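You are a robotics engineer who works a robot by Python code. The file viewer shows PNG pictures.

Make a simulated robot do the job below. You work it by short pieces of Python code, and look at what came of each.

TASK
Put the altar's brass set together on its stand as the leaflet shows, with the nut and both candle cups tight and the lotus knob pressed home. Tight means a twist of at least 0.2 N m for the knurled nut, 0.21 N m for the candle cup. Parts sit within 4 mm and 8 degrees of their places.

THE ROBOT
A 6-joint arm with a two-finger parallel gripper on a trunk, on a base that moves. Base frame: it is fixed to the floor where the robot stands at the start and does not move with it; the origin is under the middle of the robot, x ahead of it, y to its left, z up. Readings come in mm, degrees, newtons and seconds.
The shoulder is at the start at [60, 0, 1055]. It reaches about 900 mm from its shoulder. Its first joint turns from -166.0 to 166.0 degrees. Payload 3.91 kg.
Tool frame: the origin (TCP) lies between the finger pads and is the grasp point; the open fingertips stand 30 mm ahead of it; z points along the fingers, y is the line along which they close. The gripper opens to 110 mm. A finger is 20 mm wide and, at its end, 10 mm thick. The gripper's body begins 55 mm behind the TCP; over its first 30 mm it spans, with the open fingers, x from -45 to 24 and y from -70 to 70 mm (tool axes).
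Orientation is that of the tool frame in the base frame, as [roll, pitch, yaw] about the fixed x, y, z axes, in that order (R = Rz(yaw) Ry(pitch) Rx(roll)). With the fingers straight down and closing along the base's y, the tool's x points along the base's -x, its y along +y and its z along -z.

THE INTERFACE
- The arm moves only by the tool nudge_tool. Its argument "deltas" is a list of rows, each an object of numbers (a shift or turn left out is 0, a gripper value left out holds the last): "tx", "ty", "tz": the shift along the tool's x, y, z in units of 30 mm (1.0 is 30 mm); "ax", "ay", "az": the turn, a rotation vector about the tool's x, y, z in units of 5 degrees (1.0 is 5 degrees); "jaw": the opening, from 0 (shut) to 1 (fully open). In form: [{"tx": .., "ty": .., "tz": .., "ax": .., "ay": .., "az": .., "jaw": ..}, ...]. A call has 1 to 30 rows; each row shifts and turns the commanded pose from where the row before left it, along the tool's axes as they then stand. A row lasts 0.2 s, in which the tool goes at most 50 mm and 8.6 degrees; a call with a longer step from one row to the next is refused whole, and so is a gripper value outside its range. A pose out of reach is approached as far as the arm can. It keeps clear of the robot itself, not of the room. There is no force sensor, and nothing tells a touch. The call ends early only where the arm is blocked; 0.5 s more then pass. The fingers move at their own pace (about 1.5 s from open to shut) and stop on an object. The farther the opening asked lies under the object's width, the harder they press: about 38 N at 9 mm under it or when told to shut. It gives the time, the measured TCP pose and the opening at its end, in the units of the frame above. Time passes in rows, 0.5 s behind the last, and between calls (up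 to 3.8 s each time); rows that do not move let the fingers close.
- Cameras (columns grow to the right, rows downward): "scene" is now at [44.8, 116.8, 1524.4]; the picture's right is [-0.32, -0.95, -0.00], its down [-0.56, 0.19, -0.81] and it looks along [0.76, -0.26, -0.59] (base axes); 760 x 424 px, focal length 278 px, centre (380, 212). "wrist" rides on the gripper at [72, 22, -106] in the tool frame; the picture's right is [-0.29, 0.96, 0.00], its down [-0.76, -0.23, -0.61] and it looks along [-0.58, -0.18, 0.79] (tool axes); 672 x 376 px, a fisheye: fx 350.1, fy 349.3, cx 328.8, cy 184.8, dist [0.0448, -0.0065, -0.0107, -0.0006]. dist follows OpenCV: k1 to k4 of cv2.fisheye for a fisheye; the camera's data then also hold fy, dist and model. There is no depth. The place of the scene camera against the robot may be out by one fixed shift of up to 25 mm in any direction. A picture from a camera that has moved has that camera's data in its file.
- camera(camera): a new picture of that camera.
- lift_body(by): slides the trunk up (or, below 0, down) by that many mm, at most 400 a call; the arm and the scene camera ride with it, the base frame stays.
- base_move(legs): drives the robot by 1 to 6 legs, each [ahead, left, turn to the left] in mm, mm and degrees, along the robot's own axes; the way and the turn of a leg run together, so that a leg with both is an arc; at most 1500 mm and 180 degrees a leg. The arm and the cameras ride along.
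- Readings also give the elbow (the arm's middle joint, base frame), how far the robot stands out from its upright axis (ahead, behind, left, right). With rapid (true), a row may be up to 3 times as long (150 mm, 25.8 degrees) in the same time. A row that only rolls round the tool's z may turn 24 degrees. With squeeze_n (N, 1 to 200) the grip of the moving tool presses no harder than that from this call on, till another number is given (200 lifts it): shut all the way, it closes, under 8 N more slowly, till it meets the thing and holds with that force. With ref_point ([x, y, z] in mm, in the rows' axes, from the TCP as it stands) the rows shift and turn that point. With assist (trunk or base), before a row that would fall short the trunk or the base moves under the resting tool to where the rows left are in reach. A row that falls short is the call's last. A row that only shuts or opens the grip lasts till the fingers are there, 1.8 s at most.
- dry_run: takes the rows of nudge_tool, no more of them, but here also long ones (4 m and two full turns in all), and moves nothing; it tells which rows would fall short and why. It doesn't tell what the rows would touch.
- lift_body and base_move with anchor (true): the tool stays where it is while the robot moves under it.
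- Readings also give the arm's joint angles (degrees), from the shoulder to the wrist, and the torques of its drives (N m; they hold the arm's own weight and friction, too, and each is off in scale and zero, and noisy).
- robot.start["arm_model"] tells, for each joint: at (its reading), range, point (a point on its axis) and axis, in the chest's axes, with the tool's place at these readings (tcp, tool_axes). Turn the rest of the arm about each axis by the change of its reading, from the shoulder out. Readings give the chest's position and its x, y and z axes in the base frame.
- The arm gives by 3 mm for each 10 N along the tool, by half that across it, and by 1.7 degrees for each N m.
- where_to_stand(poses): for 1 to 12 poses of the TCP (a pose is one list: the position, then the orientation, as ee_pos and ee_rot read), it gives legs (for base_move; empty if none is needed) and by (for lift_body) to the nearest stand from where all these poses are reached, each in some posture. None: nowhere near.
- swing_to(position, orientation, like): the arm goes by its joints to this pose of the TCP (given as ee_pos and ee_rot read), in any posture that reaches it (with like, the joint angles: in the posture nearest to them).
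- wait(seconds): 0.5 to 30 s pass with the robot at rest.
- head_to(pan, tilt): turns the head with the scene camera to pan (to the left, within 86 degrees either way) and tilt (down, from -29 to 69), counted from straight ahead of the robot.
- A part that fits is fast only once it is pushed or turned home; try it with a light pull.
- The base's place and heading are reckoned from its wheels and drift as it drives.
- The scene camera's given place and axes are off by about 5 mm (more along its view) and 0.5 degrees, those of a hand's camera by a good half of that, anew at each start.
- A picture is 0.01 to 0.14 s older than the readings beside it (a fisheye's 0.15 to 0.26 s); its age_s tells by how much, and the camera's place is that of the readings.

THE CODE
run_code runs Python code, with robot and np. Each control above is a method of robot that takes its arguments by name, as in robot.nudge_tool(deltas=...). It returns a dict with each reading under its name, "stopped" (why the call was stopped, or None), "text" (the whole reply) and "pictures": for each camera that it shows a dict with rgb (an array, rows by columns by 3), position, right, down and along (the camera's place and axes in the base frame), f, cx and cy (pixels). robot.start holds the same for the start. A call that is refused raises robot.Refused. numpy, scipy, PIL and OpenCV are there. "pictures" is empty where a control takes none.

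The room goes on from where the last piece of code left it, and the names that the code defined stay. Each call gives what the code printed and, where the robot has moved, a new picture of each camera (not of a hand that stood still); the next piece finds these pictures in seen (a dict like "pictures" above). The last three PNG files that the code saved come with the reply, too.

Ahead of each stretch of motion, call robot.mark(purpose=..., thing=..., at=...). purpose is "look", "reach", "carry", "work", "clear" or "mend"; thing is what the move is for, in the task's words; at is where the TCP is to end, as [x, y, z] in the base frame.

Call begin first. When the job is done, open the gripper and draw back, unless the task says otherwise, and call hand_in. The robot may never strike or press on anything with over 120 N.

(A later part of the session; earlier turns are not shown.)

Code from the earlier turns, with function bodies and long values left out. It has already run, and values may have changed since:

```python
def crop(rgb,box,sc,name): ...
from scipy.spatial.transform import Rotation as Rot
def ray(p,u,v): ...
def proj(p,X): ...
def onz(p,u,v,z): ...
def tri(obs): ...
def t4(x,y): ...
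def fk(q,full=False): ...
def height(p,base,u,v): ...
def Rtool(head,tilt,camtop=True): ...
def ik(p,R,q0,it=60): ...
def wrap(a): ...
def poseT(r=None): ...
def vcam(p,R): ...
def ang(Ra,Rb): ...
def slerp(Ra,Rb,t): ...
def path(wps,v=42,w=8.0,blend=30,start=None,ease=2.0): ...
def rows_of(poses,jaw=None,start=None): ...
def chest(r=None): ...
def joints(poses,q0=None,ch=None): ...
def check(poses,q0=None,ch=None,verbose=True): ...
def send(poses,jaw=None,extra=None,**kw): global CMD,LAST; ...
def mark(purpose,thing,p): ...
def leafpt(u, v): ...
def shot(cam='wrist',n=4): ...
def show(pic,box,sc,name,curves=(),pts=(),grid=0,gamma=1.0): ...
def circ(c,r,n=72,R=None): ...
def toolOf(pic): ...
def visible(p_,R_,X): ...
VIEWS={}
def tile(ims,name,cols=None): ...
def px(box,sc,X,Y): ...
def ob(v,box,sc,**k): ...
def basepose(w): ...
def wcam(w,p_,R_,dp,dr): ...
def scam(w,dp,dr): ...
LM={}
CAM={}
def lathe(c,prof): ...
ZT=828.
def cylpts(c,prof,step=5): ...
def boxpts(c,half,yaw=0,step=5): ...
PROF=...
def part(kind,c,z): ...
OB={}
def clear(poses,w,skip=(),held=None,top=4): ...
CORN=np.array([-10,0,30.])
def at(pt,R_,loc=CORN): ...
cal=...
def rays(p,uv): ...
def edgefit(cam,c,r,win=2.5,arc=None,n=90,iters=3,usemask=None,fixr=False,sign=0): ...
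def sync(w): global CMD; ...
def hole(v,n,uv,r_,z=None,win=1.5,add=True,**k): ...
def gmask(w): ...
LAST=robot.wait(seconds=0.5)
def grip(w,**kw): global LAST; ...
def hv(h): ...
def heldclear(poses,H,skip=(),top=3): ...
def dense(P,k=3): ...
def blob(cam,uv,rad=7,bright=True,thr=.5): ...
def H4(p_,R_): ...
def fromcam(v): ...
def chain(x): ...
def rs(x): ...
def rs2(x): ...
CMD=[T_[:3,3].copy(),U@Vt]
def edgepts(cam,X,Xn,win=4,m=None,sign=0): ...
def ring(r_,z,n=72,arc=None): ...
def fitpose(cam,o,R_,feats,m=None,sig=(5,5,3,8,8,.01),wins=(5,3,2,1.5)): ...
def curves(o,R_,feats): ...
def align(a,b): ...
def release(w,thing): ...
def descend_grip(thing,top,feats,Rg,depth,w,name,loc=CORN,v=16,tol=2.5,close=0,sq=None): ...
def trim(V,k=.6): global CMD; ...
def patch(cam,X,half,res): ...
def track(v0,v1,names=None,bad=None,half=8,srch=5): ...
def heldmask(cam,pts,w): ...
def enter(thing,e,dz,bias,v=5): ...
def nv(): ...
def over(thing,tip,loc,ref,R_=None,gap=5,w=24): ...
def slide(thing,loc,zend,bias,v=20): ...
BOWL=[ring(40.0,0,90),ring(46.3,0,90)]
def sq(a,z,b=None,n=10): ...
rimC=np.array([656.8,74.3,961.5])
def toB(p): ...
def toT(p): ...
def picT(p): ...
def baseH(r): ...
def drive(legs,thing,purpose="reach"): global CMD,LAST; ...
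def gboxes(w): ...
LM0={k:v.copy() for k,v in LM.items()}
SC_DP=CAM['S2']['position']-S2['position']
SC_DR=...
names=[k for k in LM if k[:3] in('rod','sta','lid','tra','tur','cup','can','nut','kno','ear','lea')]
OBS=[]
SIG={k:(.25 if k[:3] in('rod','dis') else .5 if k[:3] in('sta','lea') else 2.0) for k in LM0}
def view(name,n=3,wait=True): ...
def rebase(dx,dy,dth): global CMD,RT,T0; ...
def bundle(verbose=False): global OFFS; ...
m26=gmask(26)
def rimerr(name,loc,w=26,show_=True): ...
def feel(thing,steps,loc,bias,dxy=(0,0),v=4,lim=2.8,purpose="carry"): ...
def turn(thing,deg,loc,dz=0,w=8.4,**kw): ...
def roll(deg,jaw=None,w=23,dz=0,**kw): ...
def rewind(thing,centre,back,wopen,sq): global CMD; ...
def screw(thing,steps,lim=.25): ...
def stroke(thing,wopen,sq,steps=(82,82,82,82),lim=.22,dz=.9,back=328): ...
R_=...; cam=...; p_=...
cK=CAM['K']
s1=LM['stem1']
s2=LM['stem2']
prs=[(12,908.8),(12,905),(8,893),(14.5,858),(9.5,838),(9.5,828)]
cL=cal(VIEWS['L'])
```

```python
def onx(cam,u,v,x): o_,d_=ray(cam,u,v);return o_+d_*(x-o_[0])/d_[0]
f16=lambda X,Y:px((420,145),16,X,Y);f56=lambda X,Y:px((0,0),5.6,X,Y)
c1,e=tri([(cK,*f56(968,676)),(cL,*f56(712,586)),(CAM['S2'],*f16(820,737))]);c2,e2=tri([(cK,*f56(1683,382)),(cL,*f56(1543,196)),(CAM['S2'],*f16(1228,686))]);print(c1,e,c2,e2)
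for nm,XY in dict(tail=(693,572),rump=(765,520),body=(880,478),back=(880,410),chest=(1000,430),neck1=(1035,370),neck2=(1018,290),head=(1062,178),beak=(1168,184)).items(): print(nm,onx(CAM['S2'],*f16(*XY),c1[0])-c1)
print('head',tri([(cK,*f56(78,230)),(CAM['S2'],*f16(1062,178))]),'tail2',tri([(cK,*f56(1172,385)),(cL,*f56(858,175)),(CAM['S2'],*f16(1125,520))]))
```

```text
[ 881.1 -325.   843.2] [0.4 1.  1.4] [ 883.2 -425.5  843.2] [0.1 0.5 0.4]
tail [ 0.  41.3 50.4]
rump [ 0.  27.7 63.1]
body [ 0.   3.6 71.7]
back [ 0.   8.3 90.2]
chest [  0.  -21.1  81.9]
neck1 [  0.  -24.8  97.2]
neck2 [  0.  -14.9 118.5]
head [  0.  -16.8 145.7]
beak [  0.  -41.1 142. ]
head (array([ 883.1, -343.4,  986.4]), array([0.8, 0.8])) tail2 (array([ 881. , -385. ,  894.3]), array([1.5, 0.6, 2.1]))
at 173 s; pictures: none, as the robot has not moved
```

```python
def ell(c,ax,pitch=0,n=14):
    u,v=np.meshgrid(np.linspace(0,2*np.pi,2*n),np.linspace(0,np.pi,n));P_=np.stack([np.cos(u)*np.sin(v),np.sin(u)*np.sin(v),np.cos(v)],-1).reshape(-1,3)*ax
    return P_@Rot.from_euler('x',pitch,degrees=True).as_matrix().T+c
def tube(pts,r_): return np.vstack([ell(np.array(a)+(np.array(b)-np.array(a))*t,np.ones(3)*r_,n=4) for a,b in zip(pts,pts[1:]) for t in np.linspace(0,1,6)])
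CRANE=np.vstack([ell([0,1,72],[15,31,15],-22),ell([0,32,57],[5.5,15,4],-35,8),tube([[0,-18,82],[0,-25,97],[0,-15,118],[0,-17,138]],4.5),ell([0,-18,143],[6,8,6],0,6),tube([[0,-25,142],[0,-42,140]],2),tube([[0,0,0],[0,0,60]],6),boxpts(np.array([0,0,-7.]),np.array([7,9,7.]))])
HOLD=boxpts(np.array([0,0,-8.]),np.array([11,13,7.]))
OB['crane1']=CRANE+c1;OB['crane2']=CRANE+c2;OB['hold1']=HOLD+c1;OB['hold2']=HOLD+c2
PROF['stem']=[(10.5,0),(9.5,8),(15.3,30),(8,62),(8,72),(12,78),(12,81),(0,81)]
for n in ('stem1','stem2'): OB[n]=part('stem',LM[n],ZT)
trim(VIEWS['v3'],0)
for nm,c_,hs in (('stem1',LM['stem1'],((-10,36),(-3,36),(-5,40))),('stem2',LM['stem2'],((-14,42),(-5,45),(5,48),(15,52)))):
    for h,t_ in hs:
        R_=Rtool(h,t_);g=at([c_[0],c_[1],848],R_);print(nm,h,t_)
        ps=[(g-R_[:,2]*d,R_) for d in np.linspace(70,0,15)];clear(ps,44,skip=(nm,'stem1'),top=3);check(ps,q0=[35,70,0,35,25,40,140])
for nm,hs in (('rodL',((22,36),(28,36),(25,40))),('rodR',((0,45),(15,45),(30,45)))):
    for h,t_ in hs:
        R_=Rtool(h,t_);T=LM[nm+'_t'];ps=[(at([T[0],T[1],z],R_),R_) for z in np.linspace(1030,904,12)];print(nm,h,t_);clear(ps,44,skip=(nm,),top=3);check(ps,q0=[0,25,0,100,40,30,130])
```

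```text
stem1 -10 36
clear [('stem2', (7.3, 'tip', 14)), ('tray', (20.0, 'tip', 14)), ('dish1', (37.3, 'tip', 14))]
rows 15 ik True margin [135.  40.  99.  26. 145.  74.  20.] maxstep [6. 5. 0. 9. 6. 1. 9.] end [ 28.  78.   0.  28.  17.  41. 152.]
stem1 -3 36
clear [('stem2', (8.3, 'tip', 13)), ('tray', (20.0, 'tip', 14)), ('dish1', (39.6, 'tip', 14))]
rows 15 ik True margin [133.  39.  99.  22. 140.  69.  30.] maxstep [4. 3. 0. 5. 1. 3. 2.] end [ 29.  79.   0.  24.  22.  46. 142.]
stem1 -5 40
clear [('stem2', (8.2, 'tip', 13)), ('tray', (20.0, 'tip', 14)), ('dish1', (37.8, 'tip', 14))]
rows 15 ik True margin [133.  41.  99.  29. 134.  77.  33.] maxstep [ 4.  6.  0. 12.  5.  5.  6.] end [ 29.  77.   0.  31.  26.  38. 139.]
stem2 -14 42
clear [('crane1', (8.6, 'fing', 14)), ('tray', (20.0, 'tip', 14)), ('hold1', (36.1, 'tip', 14))]
rows 15 ik True margin [131.  37.  99.  22. 139.  78.  23.] maxstep [2. 3. 0. 8. 0. 8. 3.] end [ 32.  81.   0.  24.  21.  37. 149.]
stem2 -5 45
clear [('crane1', (5.9, 'fing', 13)), ('tray', (20.0, 'tip', 14)), ('dish1', (35.4, 'body', 14))]
rows 15 ik True margin [128.  36.  99.  21. 124.  76.  41.] maxstep [ 1.  2.  0.  7. 15.  4. 18.] end [ 34.  82.   0.  23.  33.  39. 131.]
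stem2 5 48
clear [('crane1', (3.1, 'fing', 12)), ('tray', (20.0, 'tip', 14)), ('dish1', (30.9, 'body', 14))]
rows 15 ik True margin [124.  32.  99.  14. 115.  68.  55.] maxstep [ 5.  2.  0.  2. 24.  5. 33.] end [ 36.  86.   0.  16.  43.  47. 117.]
stem2 15 52
clear [('crane1', (2.0, 'fing', 14)), ('tray', (20.0, 'tip', 14)), ('dish1', (27.6, 'body', 14))]
rows 15 ik True margin [121.  23.  99.  -4. 110.  55.  61.] maxstep [ 8.  8.  0.  9. 29. 16. 42.] end [ 39.  95.   0.  -2.  48.  60. 111.]
rodL 22 36
clear [('bowl', (19.4, 'body', 11)), ('footL', (22.7, 'tip', 11)), ('stand', (49.2, 'tip', 11))]
rows 12 ik True margin [160.  86.  99.  44.  99.  86.  28.] maxstep [ 4.  8.  0.  1. 17.  2. 14.] end [ -4.  32.   0. 108.  65.  12. 100.]
rodL 28 36
clear [('bowl', (12.4, 'body', 11)), ('footL', (22.6, 'tip', 11)), ('stand', (49.2, 'tip', 11))]
rows 12 ik True margin [162.  85.  99.  45.  98.  82.  40.] maxstep [ 2.  7.  0.  1. 10.  3.  6.] end [ -2.  33.   0. 107.  66.  17.  93.]
rodL 25 40
clear [('bowl', (15.9, 'body', 11)), ('footL', (22.6, 'tip', 11)), ('stand', (49.2, 'tip', 11))]
rows 12 ik True margin [162.  85.  99.  42.  72.  88.  43.] maxstep [2. 8. 0. 3. 7. 3. 8.] end [ -2.  33.   0. 110.  92.  15.  70.]
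rodR 0 45
clear [('footR', (22.6, 'tip', 11)), ('bowl', (34.7, 'fing', 11)), ('stand', (49.3, 'tip', 11))]
rows 12 ik True margin [130.  79.  99.  49.  73.  84.  66.] maxstep [34.  2.  0.  3. 12.  1. 24.] end [ 34.  39.   0. 103.  91.  24.  62.]
rodR 15 45
clear [('footR', (22.6, 'tip', 11)), ('bowl', (37.2, 'tip', 10)), ('stand', (49.2, 'tip', 11))]
rows 12 ik True margin [126.  77.  99.  55.  90.  70.  80.] maxstep [38.  2.  0.  8. 14. 15. 38.] end [38. 41.  0. 97. 74. 37. 65.]
rodR 30 45
clear [('footR', (22.7, 'tip', 11)), ('bowl', (37.0, 'tip', 10)), ('stand', (49.2, 'tip', 11))]
rows 12 ik True margin [123.  73.  99.  63. 102.  56.  89.] maxstep [41.  7.  0. 16. 11. 29. 47.] end [41. 45.  0. 89. 62. 49. 64.]
at 173 s; pictures: none, as the robot has not moved
```

```python
OB['nut']=part('nut',LM['rodC_b'],899)
Rg=Rtool(-4,37);s1=LM['stem1'];pB=at(s1+[0,0,22],Rg)
P=path([(CMD[0]+[0,0,95],Rtool(6,0)),(at([790,-100,1025],Rg),Rtool(4,25)),(pB+[0,0,25],Rg),(pB,Rg)],blend=[35,70,12],ease=3)
if check(P) and clear(dense(P),44,skip=('nut',))>1:
    mark("clear","knurled nut",CMD[0]+[0,0,95]);grip(38,squeeze_n=200)
    mark("reach","candlestick stem",pB);r=send(P,jaw={6:45})
    V=view('s0');cam=cal(V)
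    show(cam,(0,0,672,290),2.6,'a.png',lathe(s1,[(12,908.8),(15.3,858)])+lathe(LM['stem2'],[(12,908.8),(15.3,858)]),pts=[LM[k] for k in ('dish1','dish2')]+[c1,c2])
```

```text
rows 15 ik True margin [135.  46.  99.  22. 144.  42.   2.] maxstep [3. 6. 0. 8. 3. 5. 4.] end [ 29.  72.   0.  25.  20.  51. 146.]
clear [('bowl', (1.0, 'fing', 0)), ('rodC', (21.4, 'tip', 0)), ('stem1', (24.0, 'tip', 44)), ('stem2', (24.8, 'tip', 44))]
at 173 s; pictures: none, as the robot has not moved
```

```python
if clear(dense(P),[36]*18+[45]*(3*len(P)-18),skip=('nut',))>3:
    mark("clear","knurled nut",CMD[0]+[0,0,95]);grip(36,squeeze_n=200)
    mark("reach","candlestick stem",pB);r=send(P,jaw={6:45})
    V=view('s0');cam=cal(V)
    show(cam,(0,0,672,290),2.6,'a.png',lathe(s1,[(12,908.8),(15.3,858)])+lathe(LM['stem2'],[(12,908.8),(15.3,858)]),pts=[LM[k] for k in ('dish1','dish2')]+[c1,c2])
```

```text
clear [('bowl', (4.6, 'fing', 0)), ('rodC', (18.3, 'tip', 0)), ('stem1', (24.2, 'tip', 44)), ('stem2', (24.6, 'tip', 44))]
grip 35.4 None [2.7 0.  1.5] [0.23, -21.04, -0.18, -7.86, 0.03, -0.14, -0.01]
t 177.3 at [ 881.  -187.4  961.5] err [3.2 1.4 0.8] rot [ 0.1 -0.2  0.2] w 44.7 q [ 29.  72.   0.  24.  20.  51. 146.] tq [-0.66, -31.84, -0.1, -10.2, 0.33, -0.62, -0.06]
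s0 pic-cmd [1.4 0.5 0.2] [0.01, -0.22, 0.32]
at 178 s; pictures: scene, wrist, a.png
```

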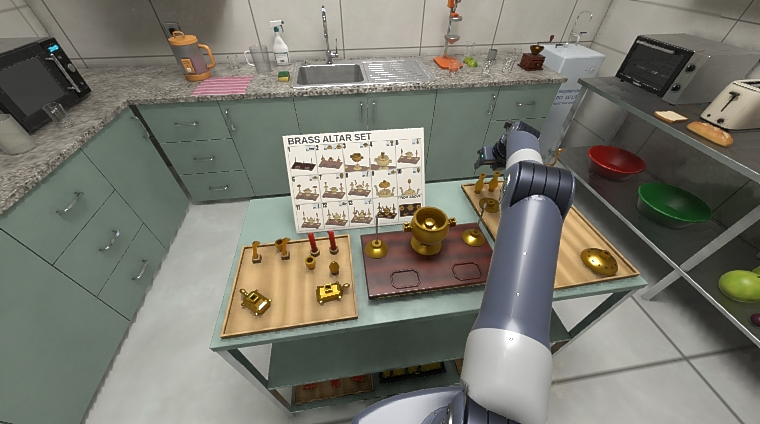

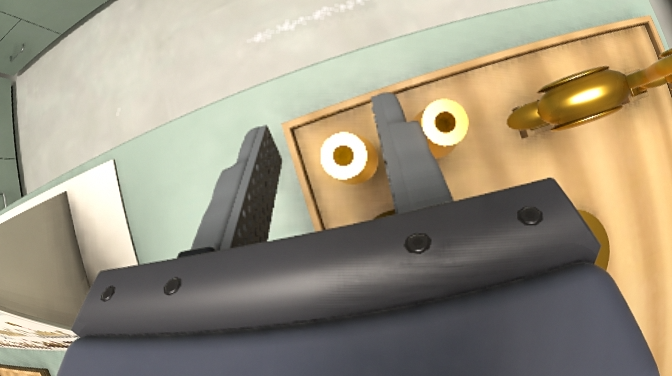

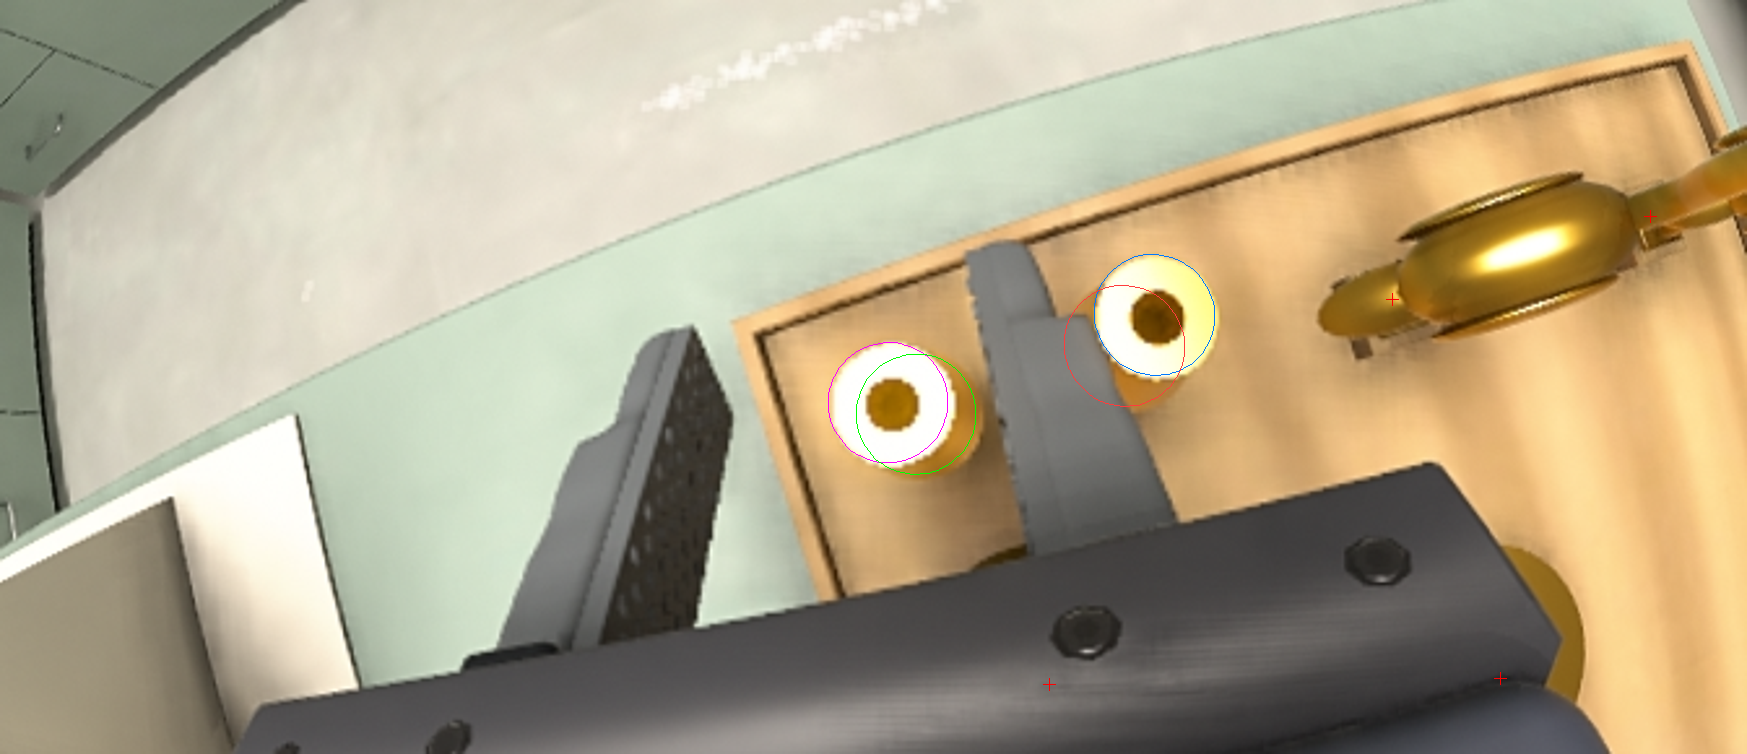

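```python
STEM=[ring(5.35,0,40),ring(12.5,0,60)]
m45=gmask(45)
a=edgefit(cam,onz(cam,343,155.5,908.8),12.5,1.5);print(a,edgefit(cam,a[0],5.3,1.2));b=edgefit(cam,onz(cam,445,121.5,908.8),12.5,1.5,usemask=m45);print(b)
print(edgefit(cam,a[0]*[1,1,0]+[0,0,858],15.3,1.2,arc=[(170,290)],fixr=False))
LM['stem1']=a[0];LM['stem2']=b[0]
trim(VIEWS['s0'],.7)
HTOP=descend_grip("candlestick stem",a[0],STEM,Rg,60.5,45,'s1',v=16,tol=1.6);print(HTOP)
```

```text
(array([ 887. , -190.4,  908.8]), 12.3, 0.13, 90) (array([ 887. , -190.4,  908.8]), 5.3, 0.09, 90)
(array([ 888. , -245.5,  908.8]), 12.17, 0.08, 62)
(array([ 886.4, -191.2,  858. ]), 15.23, 0.08, 30)
rows 8 ik True margin [135.  40.  99.  23. 141.  65.  26.] maxstep [0. 1. 0. 1. 0. 1. 1.] end [ 29.  78.   0.  27.  23.  43. 142.]
t 179.7 at [ 875.9 -190.   879.7] err [-1.1 -0.3  1.4] rot [ 0.1 -0.3 -0.1] w 44.7 q [ 30.  78.   0.  28.  23.  42. 142.] tq [-0.44, -32.42, -0.34, -10.72, 0.32, -0.57, -0.02]
s1 pic-cmd [-1.8 -0.9  1.1] [0.11, -0.24, -0.18]
fit [0.07, -0.19, -2.04, 0.0, 0.0, -0.0] n 86 med px 0.34
part minus grip point [ 1.3  0.3 56.9]
grip 31.3 None [-1.7 -1.5  2.1] [-1.2, -32.53, 0.12, -9.46, 0.32, -0.49, 0.02]
[ 25.4  -0.5 -14.5]
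at 181 s; pictures: scene, wrist, g.png
```

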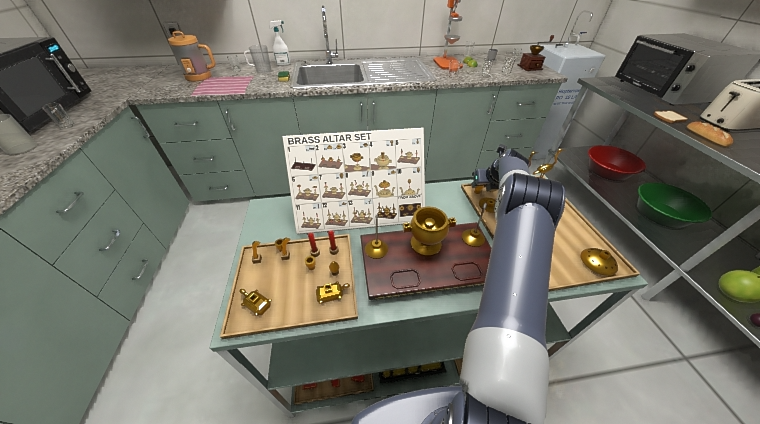

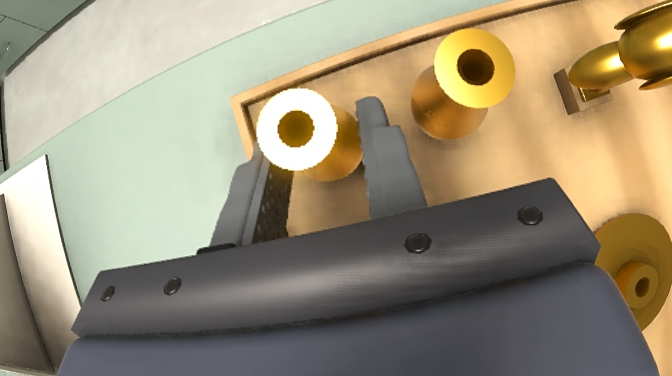

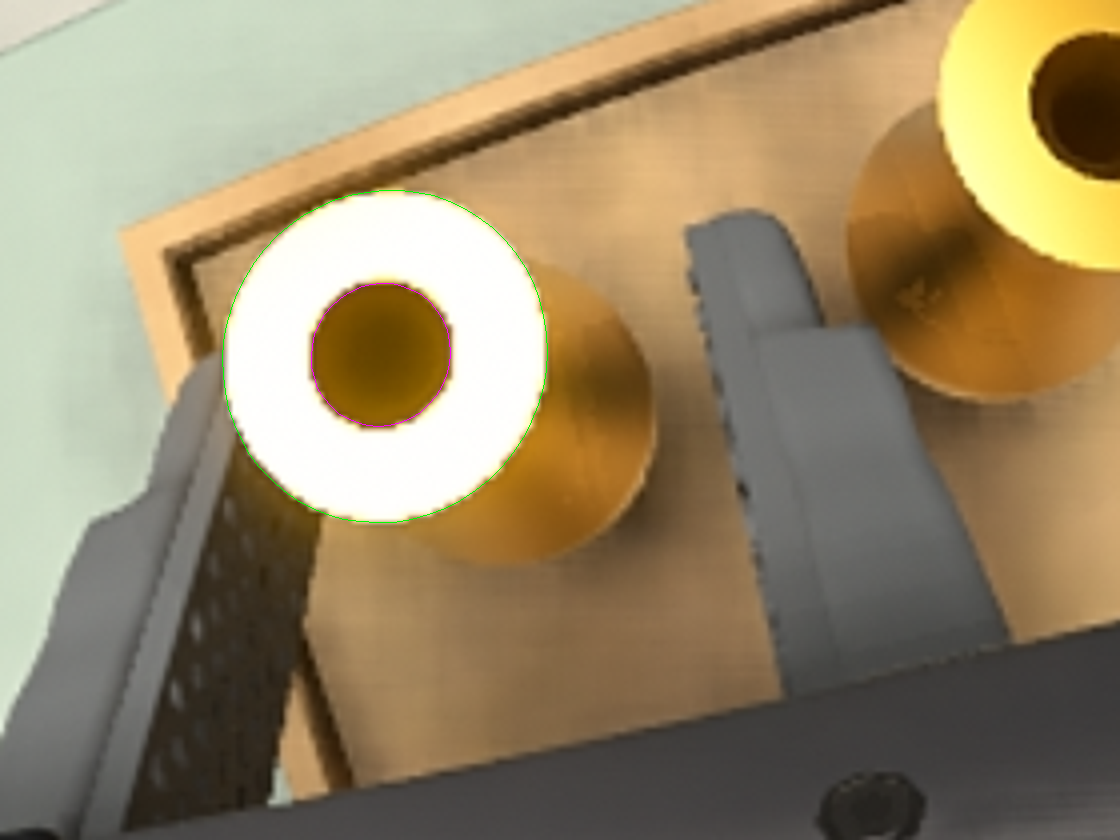

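```python
STEM=[ring(5.35,0,40),ring(12.15,0,60)]
V=VIEWS['s1'];p_,R_=basepose(V);o,Ro=fitpose(cal(V),LM['stem1'],np.eye(3),STEM,None,sig=(5,5,.7,.01,.01,.01));HTOP=R_.T@(o-p_);HTOP[1]=0;print(HTOP)
print(edgefit(cal(V),o*[1,1,0]+[0,0,858],15.5,1.5,arc=[(170,300)]),o)
HBOT=HTOP+CMD[1].T@[0,0,-80.8]
HELD=(OB.pop('stem1')-LM['stem1']+CMD[0]+CMD[1]@HTOP-CMD[0])@CMD[1]
T=LM['rodL_t'];h=24;Rp=Rtool(h,37);pp=at(T-hv(h)*27+[0,0,14],Rp,HBOT)
P=path([(CMD[0]+[-8,3,130],CMD[1]),(at([700,40,1025],Rp,HBOT),Rtool(15,37)),(pp+[0,-25,6],Rp),(pp,Rp)],blend=[60,80,10],ease=3.5)
if check(P) and heldclear(dense(P),HELD)>12 and clear(P,32)>8:
    mark("carry","candlestick stem",pp);r=send(P)
    V=view('s2');cam=cal(V);p_,R_=basepose(V);m32=gmask(32)
    o,Ro=fitpose(cam,p_+R_@HTOP,np.eye(3),STEM,None,sig=(5,5,.7,.01,.01,.01));print(o,R_.T@(o-p_))
    tp=blob(cam,proj(cam,T)[0]);print(tp,onz(cam,tp[0],tp[1],T[2]),T)
    show(cam,(0,0,672,290),2.6,'a.png',curves(o,Ro,STEM)+[circ(o-[0,0,51],15.6)],pts=[LM[k] for k in names])
```

```text
fit [-0.41, -0.74, 0.17, -0.0, -0.0, -0.0] n 100 med px 0.23
[ 26.4   0.  -16.6]
(array([ 886.1, -191.8,  858. ]), 15.4, 0.11, 32) [ 886.6 -191.2  909. ]
rows 18 ik True margin [134.  40.  99.  25. 131.  65.  27.] maxstep [ 5.  7.  0. 11.  2.  3.  4.] end [ -1.  13.   0. 106.  29.  29. 135.]
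held [('rodL', (17.2, 53)), ('stem2', (25.1, 0)), ('dish1', (33.4, 3))]
clear [('stem2', (13.5, 'tip', 0)), ('tray', (26.1, 'tip', 0)), ('dish1', (41.8, 'tip', 0)), ('rodL', (44.1, 'tip', 17))]
t 185.7 at [ 624.2  203.8 1063.2] err [ 1.8 -1.   1. ] rot [-0.1  0.2 -0.1] w 30.9 q [ -1.  13.   0. 106.  29.  30. 135.] tq [-0.23, -12.91, -0.1, -10.19, 0.38, -0.55, -0.04]
s2 pic-cmd [-1.3 -0.9  1.7] [-0.09, 0.08, -0.04]
fit [0.0, -0.17, -0.23, -0.0, 0.0, -0.0] n 100 med px 0.25
[ 632.8  208.2 1092.4] [ 26.2   0.2 -16.4]
(np.float64(324.8076923076923), np.float64(105.91346153846153), np.float64(5.753627391751592)) [655.8 221.8 996.5] [657.2 220.3 996.5]
at 186 s; pictures: scene, wrist, a.png
```

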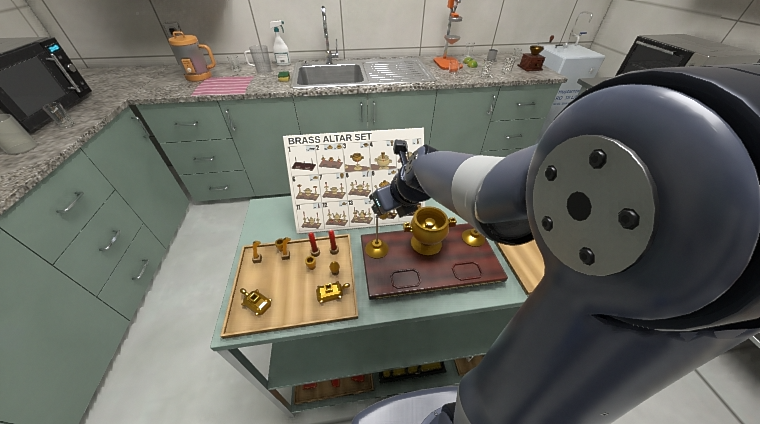

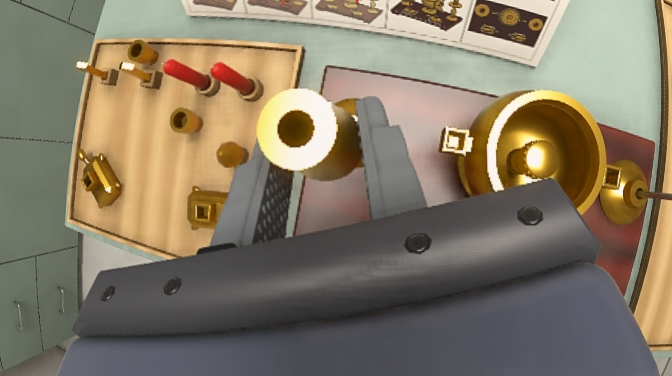

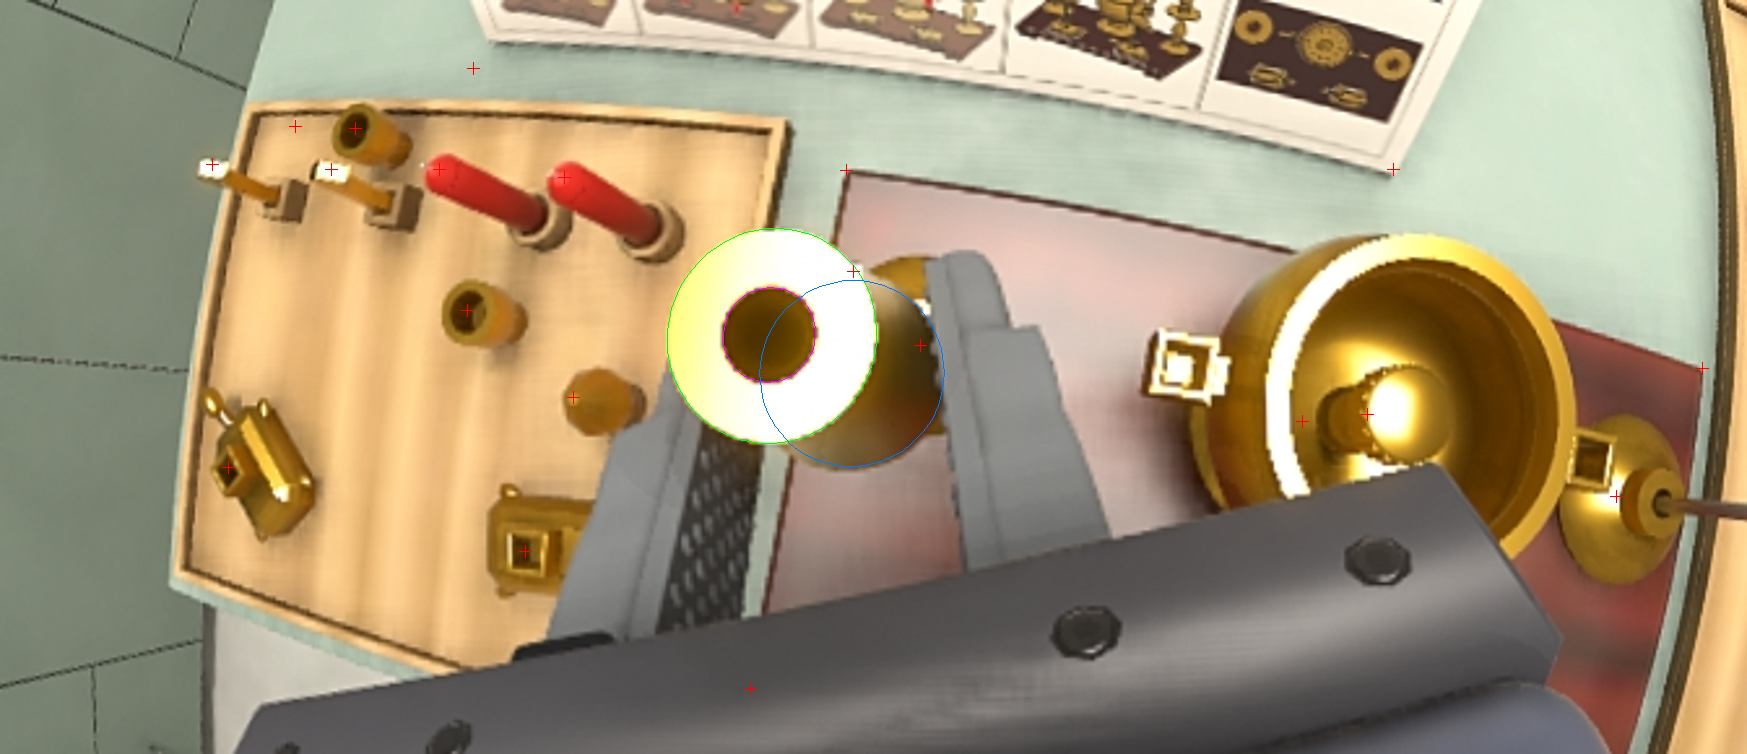

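```python
ob('s2',(0,0),2.6,standBL=(848,172),leafBR=(1392,173),standBR=(1701,371),tur2=(526,551),tur1=(227,470))
for n in ('cupA','cupB'): hole('s2',n,proj(cam,LM[n])[0]+[0,1],9.15,win=2)
a=edgefit(cam,[657,74,962],40.1,2.5,usemask=m32);print(a)
LM['rimC']=np.array([657.0,74.0,962.]);LM0['rimC']=LM['rimC'].copy();SIG['rimC']=.5
OBS.append(('s2','rimC')+tuple(proj(cam,a[0])[0]))
bundle();print(fromcam('s2')[0]-basepose(VIEWS['s2'])[0],proj(CAM['s2'],T))
HTOP=R_.T@(o-p_);HBOT=HTOP+R_.T@[0,0,-80.8]
_track=track
def track(v0,v1,names=None,bad=None,**k):
    ns=[o_[1] for o_ in OBS if o_[0]==v0 and o_[1]!='rimC'];_track(v0,v1,ns,bad,**k)
    if any(o_[0]==v0 and o_[1]=='rimC' for o_ in OBS):
        c_=cal(VIEWS[v1])
        try:
            a=edgefit(c_,LM['rimC'],40.1,2.5,usemask=bad)
            if a[3]>35 and a[2]<.2 and abs(a[1]-40.1)<.5: OBS.append((v1,'rimC')+tuple(proj(c_,a[0])[0]));print('rim',a)
        except Exception as ex: pass
e,bias,n=over("candlestick stem",LM['rodL_t'].copy(),HBOT,'s2',w=32)
```

```text
s2 cupA [642.  408.5 863.4] 9.15 0.11 90
s2 cupB [720.  497.7 862.5] 9.0 0.08 90
(array([656.2,  73.1, 962. ]), 39.99, 0.08, 66)
frame [0.01, -2.49, -0.03] bad []
[0.3 0.2 0.2] [[328.3 105.2]]
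rows 4 ik True margin [162.  98.  99.  47. 135.  86.  35.] maxstep [1. 2. 0. 2. 1. 1. 1.] end [ -2.  17.   0. 103.  29.  28. 136.]
t 187.4 at [ 648.8  216.6 1052.7] err [2.2 0.4 0. ] rot [-0.   0.2 -0. ] w 30.9 q [ -3.  18.   0. 102.  28.  28. 137.] tq [0.28, -15.03, 0.02, -9.85, 0.37, -0.66, -0.07]
v4 pic-cmd [ 1.4 -0.4  1.4] [-0.08, 0.11, -0.17]
tracked [('standBL', [1.25, -0.25], 0.97), ('leafBR', [0.75, -1.0], 0.95), ('standBR', [0.75, 0.5], 0.93), ('tur1', [1.0, 0.5], 0.95), ('cupA', [1.0, 0.0], 0.96), ('cupB', [1.25, 0.25], 0.98)]
rim (array([657.7,  72.7, 962.1]), 40.11, 0.07, 53)
frame [-0.2, -2.35, -0.02] bad []
by readings [1.4 0.2 5. ] by landmarks [0.6 0.6 4.9]
at 188 s; pictures: scene, wrist
```

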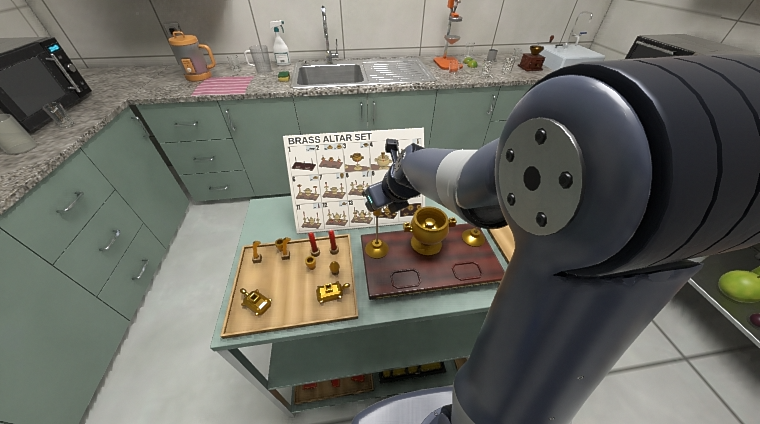

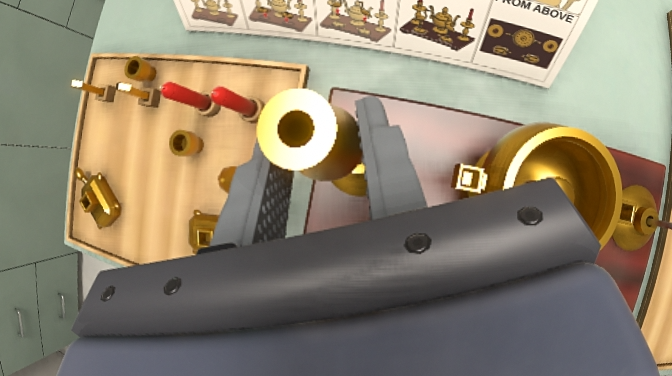

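```python
gz,dt=enter("candlestick stem",e*.3,e[2]+7,bias)
if gz<3 and dt[3]<3:
    slide("candlestick stem",HBOT,884.2,bias,v=16)
    V=view(nv());show(cal(V),(200,0,480,230),4,'a.png')
```

```text
t 189.0 at [ 645.9  215.4 1041.7] err [-0.3 -0.7  0.9] rot [-0.1  0.1 -0. ] w 30.9 q [ -3.  19.   0. 103.  30.  26. 135.] tq [-0.36, -14.83, -0.06, -8.94, 0.3, -0.46, -0.02]
give [-1.6 -1.   0.2] dtq [-0.1  0.7  0.1  0.8 -0.1  0.1  0.1]
rows 10 ik True margin [162.  86.  99.  43.  91.  89.  39.] maxstep [0. 2. 0. 1. 8. 2. 8.] end [ -2.  32.   0. 109.  73.  14.  90.]
t 191.5 at [646.4 214.6 934.9] err [ 0.1 -1.5 -0.6] rot [-0.   0.1 -0.1] w 30.9 q [ -2.  32.   0. 108.  72.  14.  91.] tq [0.4, -17.66, 0.04, -5.53, 0.0, -0.26, 0.04]
end [656.6 219.1 883. ] give [-1.1 -1.8 -1.2]
v5 pic-cmd [ 0.4 -2.2  0.7] [-0.01, 0.0, -0.22]
at 192 s; pictures: scene, wrist, a.png
```

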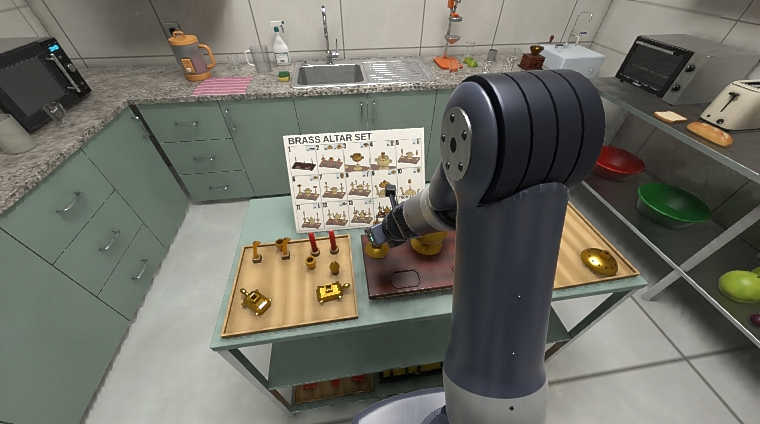

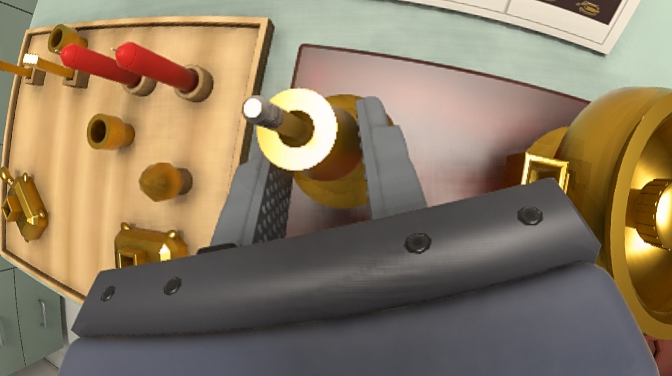

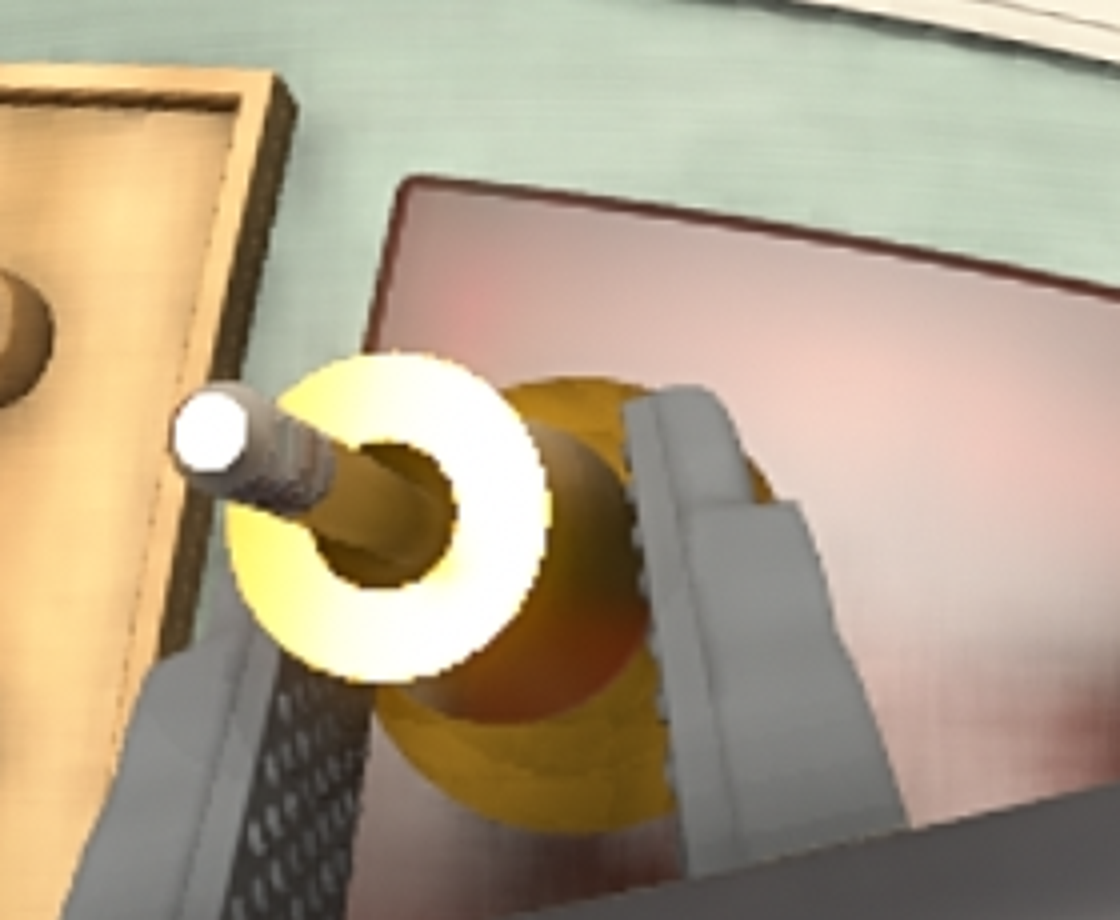

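```python
OB['stemL']=part('stem',LM['rodL_b'],884)
Rg=Rtool(-13,42);s2=LM['stem2'];pB=at(s2+[0,0,22],Rg)
P=path([(CMD[0]+[-10,-4,135],CMD[1]),(at([770,-60,1030],Rg),Rtool(4,40)),(pB+[-8,5,30],Rg),(pB,Rg)],blend=[30,90,15],ease=3)
if check(P) and clear(dense(P),45)>5:
    release(45,"candlestick stem")
    mark("reach","second candlestick stem",pB);r=send(P)
    V=view('s3');cam=cal(V)
    a=edgefit(cam,s2,12.2,3);print(a,edgefit(cam,a[0],5.3,1.2))
    show(cam,(0,0,672,290),2.6,'a.png',lathe(a[0],[(12.2,908.8),(15.5,858)]),pts=[c1+[0,44,50],c1,c2])
    print('tail',onz(cam,410,100,893))
```

```text
rows 19 ik True margin [132.  44.  99.  20.  96.  70.  21.] maxstep [ 5.  7.  0. 11. 14.  6. 15.] end [ 32.  74.   0.  22.  19.  45. 151.]
clear [('stemL', (6.7, 'tip', 0)), ('bowl', (18.4, 'body', 0)), ('rodL', (18.6, 'tip', 3)), ('stem2', (24.1, 'tip', 56))]
grip 45.4 None [ 1.1 -1.  -0.6] [-0.54, -17.15, -0.2, -6.14, 0.09, -0.14, 0.01]
t 197.3 at [ 874.6 -242.4  959.6] err [-1.1  0.3 -0.2] rot [-0.2 -0.1 -0.4] w 45.4 q [ 32.  74.   0.  23.  19.  44. 152.] tq [-0.32, -32.71, -0.03, -10.66, 0.25, -0.7, -0.06]
s3 pic-cmd [-1.8 -1.5  1.6] [-0.17, -0.06, -0.16]
(array([ 887.2, -245.1,  908.8]), 12.24, 0.1, 90) (array([ 887.4, -245.1,  908.8]), 5.32, 0.11, 90)
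tail [ 899.2 -295.2  893. ]
at 198 s; pictures: scene, wrist, a.png
```

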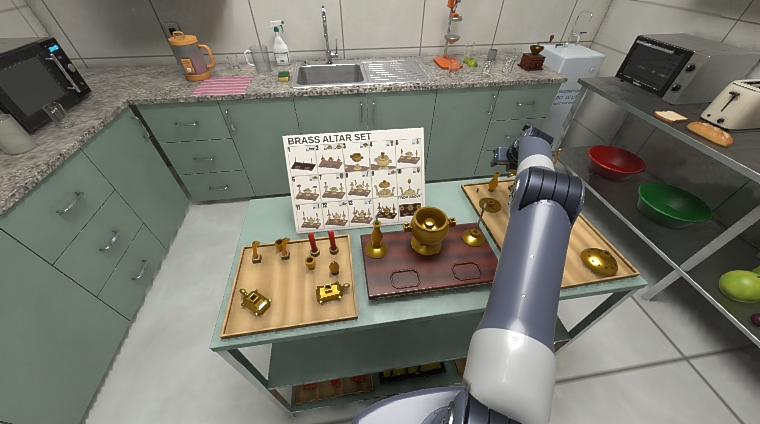

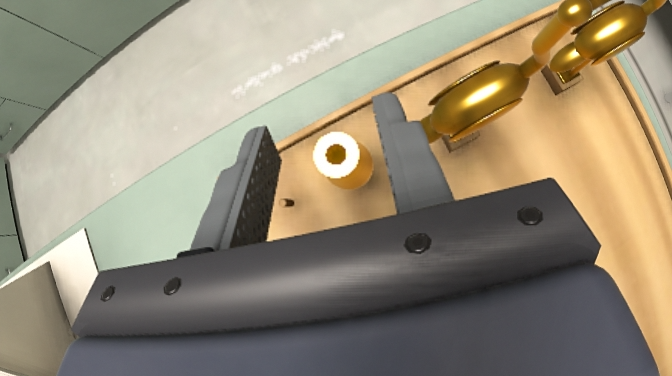

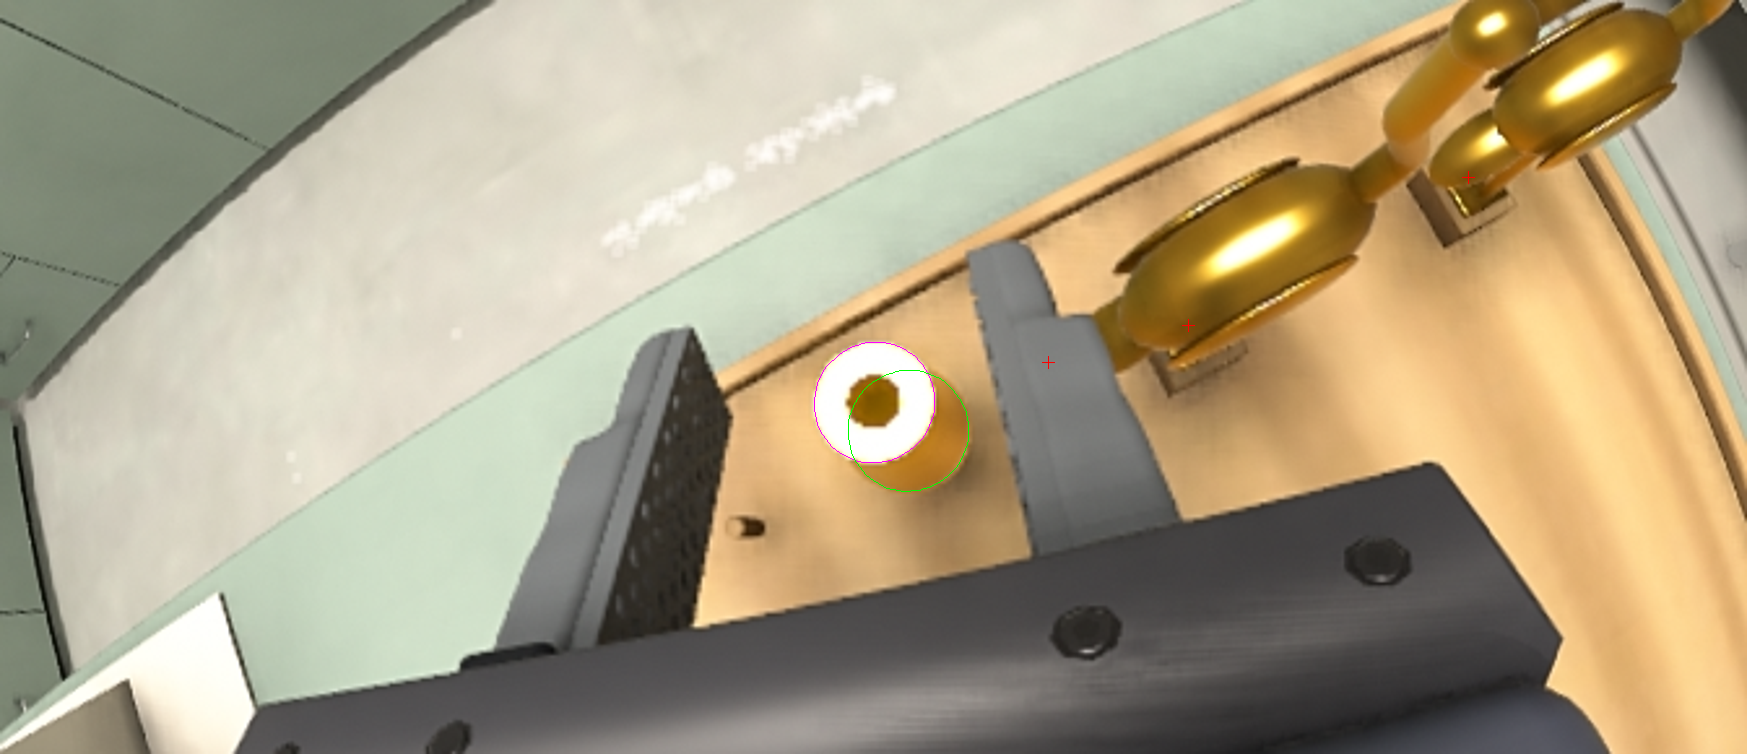

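```python
tl,e_=tri([(cal(VIEWS['s1']),567.5,77),(cal(VIEWS['s0']),506.5,121.5)]);print('tail tip',tl,e_,onz(cal(VIEWS['s1']),567.5,77,893))
trim(VIEWS['s3'],.6);LM['stem2']=a[0];OB['stem2']=part('stem',a[0],ZT)
g=at(a[0]-[0,0,60.5],Rg)
if clear([(g+[0,0,z],Rg) for z in np.linspace(80,0,21)],41,skip=('stem2',))>3:
    mark("reach","second candlestick stem",g)
    P=path([(g+[0,0,18],Rg),(g,Rg)],v=16,blend=8);send(P,jaw=41)
    V=view('s4');cam=cal(V);p_,R_=basepose(V)
    o,Ro=fitpose(cam,a[0],np.eye(3),STEM,None,sig=(5,5,.7,.01,.01,.01),wins=(8,4,2,1.5));e=o-(p_+R_@CORN);print(e)
    show(cam,(200,40,480,250),4,'g.png',curves(o,Ro,STEM))
    if np.hypot(*e[:2])<2: grip(0);HTOP=R_.T@(o-p_);print(HTOP)
```

```text
tail tip [ 880.1 -282.7  892.8] [0.3 0.3] [ 879.7 -282.7  893. ]
clear [('crane1', (5.4, 'fing', 18)), ('tray', (20.3, 'tip', 20)), ('hold1', (37.6, 'tip', 20)), ('dish1', (40.0, 'body', 20))]
t 199.9 at [ 876.8 -241.7  876.1] err [ 1.9  0.6 -1.2] rot [-0.1  0.  -0.2] w 41.4 q [ 32.  81.   0.  24.  22.  37. 148.] tq [-0.14, -32.69, -0.09, -10.73, 0.17, -0.55, 0.0]
s4 pic-cmd [ 0.8 -1.6  0.7] [-0.21, -0.07, -0.18]
fit [0.72, -0.31, -0.16, 0.0, 0.0, -0.0] n 100 med px 0.24
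[-0.7  0.4 60.5]
grip 30.5 None [ 2.   0.3 -1.1] [0.27, -33.15, -0.16, -9.72, 0.28, -0.63, -0.07]
[ 30.   -0.  -15.4]
at 201 s; pictures: scene, wrist, g.png
```

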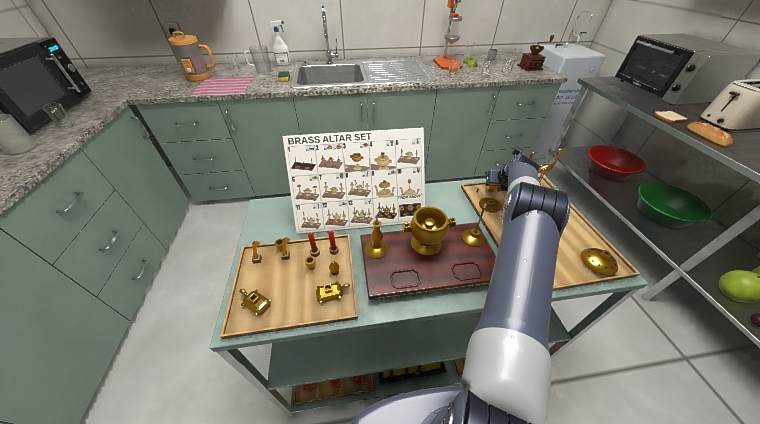

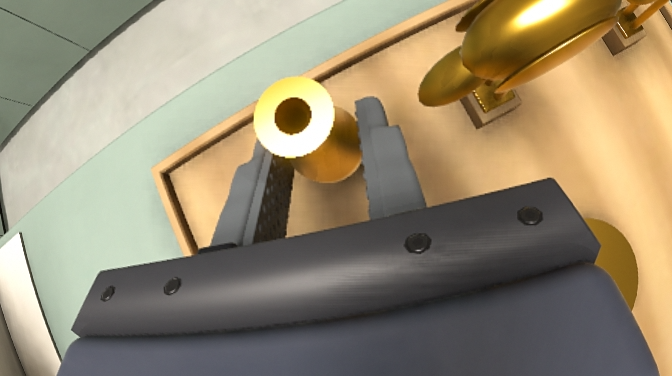

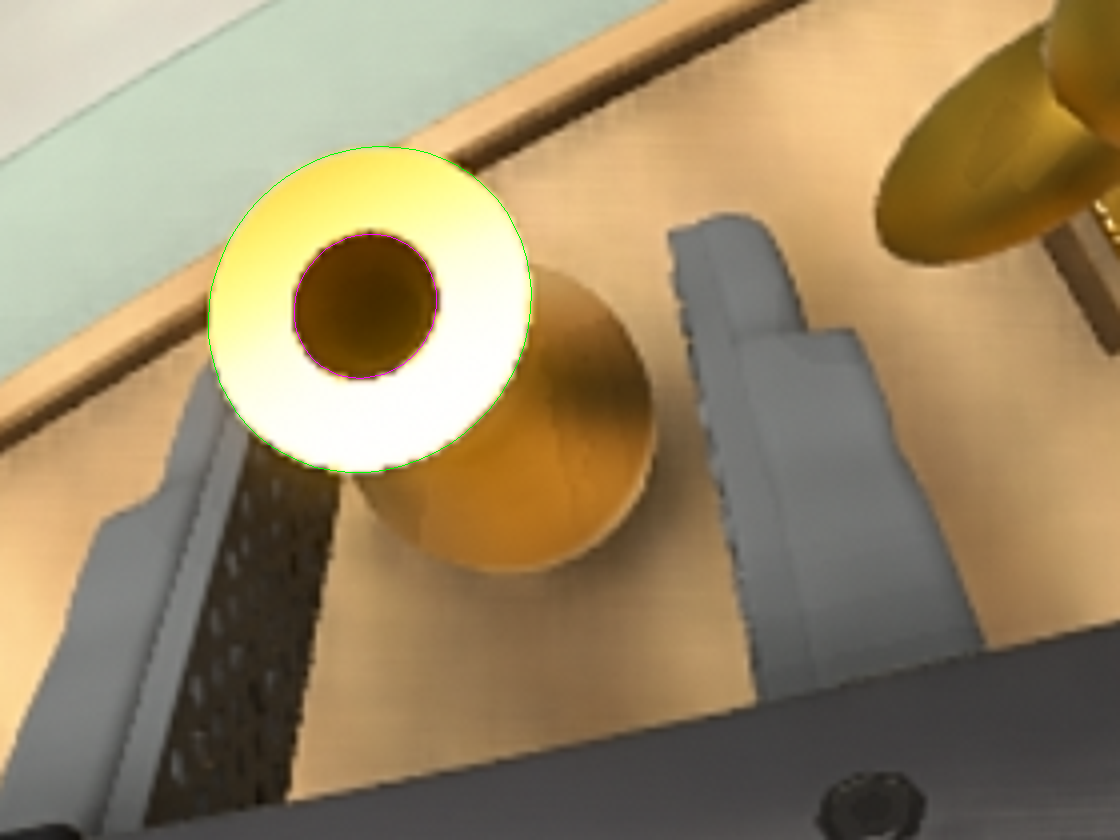

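```python
HTOP[1]=0;HBOT=HTOP+CMD[1].T@[0,0,-80.8]
HELD=(OB.pop('stem2')-LM['stem2']+CMD[1]@HTOP)@CMD[1]
T=LM['rodR_t'];h=8;Rp=Rtool(h,42);pp=at(T+hv(h)*28+[0,0,14],Rp,HBOT)
P=path([(CMD[0]+[0,0,75],CMD[1]),(pp+[70,-55,15],slerp(CMD[1],Rp,.8)),(pp,Rp)],blend=[35,50],ease=3.5,v=38)
if check(P) and heldclear(dense(P),HELD)>12 and clear(P,32)>5:
    mark("carry","second candlestick stem",pp);r=send(P)
    V=view('s5');cam=cal(V);p_,R_=basepose(V)
    o,Ro=fitpose(cam,p_+R_@HTOP,np.eye(3),STEM,None,sig=(5,5,.7,.01,.01,.01));print(o,R_.T@(o-p_))
    tp=blob(cam,proj(cam,T)[0]);print(tp,onz(cam,tp[0],tp[1],T[2]),T)
    show(cam,(0,0,672,290),2.6,'a.png',curves(o,Ro,STEM)+[circ(o-[0,0,51],15.6)],pts=[LM[k] for k in names+['dish1','dish2']])
```

```text
rows 14 ik True margin [131.  38.  99.  22. 119.  73.  23.] maxstep [0. 7. 0. 9. 4. 2. 6.] end [ 33.  28.   0.  89.  45.  39. 108.]
held [('rodR', (20.4, 41)), ('crane1', (21.1, 7)), ('dish1', (41.0, 0))]
clear [('crane1', (8.7, 'fing', 0)), ('tray', (25.3, 'tip', 0)), ('hold1', (43.0, 'tip', 0)), ('dish1', (45.1, 'body', 0))]
t 204.4 at [ 674.5  -68.9 1058.7] err [ 2.7  0.3 -1.1] rot [ 0.   0.2 -0.2] w 30.4 q [ 33.  28.   0.  88.  45.  38. 109.] tq [-0.22, -19.0, -0.12, -10.37, 0.58, -0.39, -0.04]
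s5 pic-cmd [ 2.3 -0.4 -0.4] [-0.02, 0.2, -0.2]
fit [-0.03, -0.5, 0.35, -0.0, 0.0, -0.0] n 100 med px 0.23
[ 686.2  -68.2 1090.9] [ 30.1   0.5 -15.8]
(np.float64(355.55172413793105), np.float64(212.0), np.float64(4.296739856991561)) [655.8 -72.7 996.6] [655.9 -71.4 996.6]
at 205 s; pictures: scene, wrist, a.png
```

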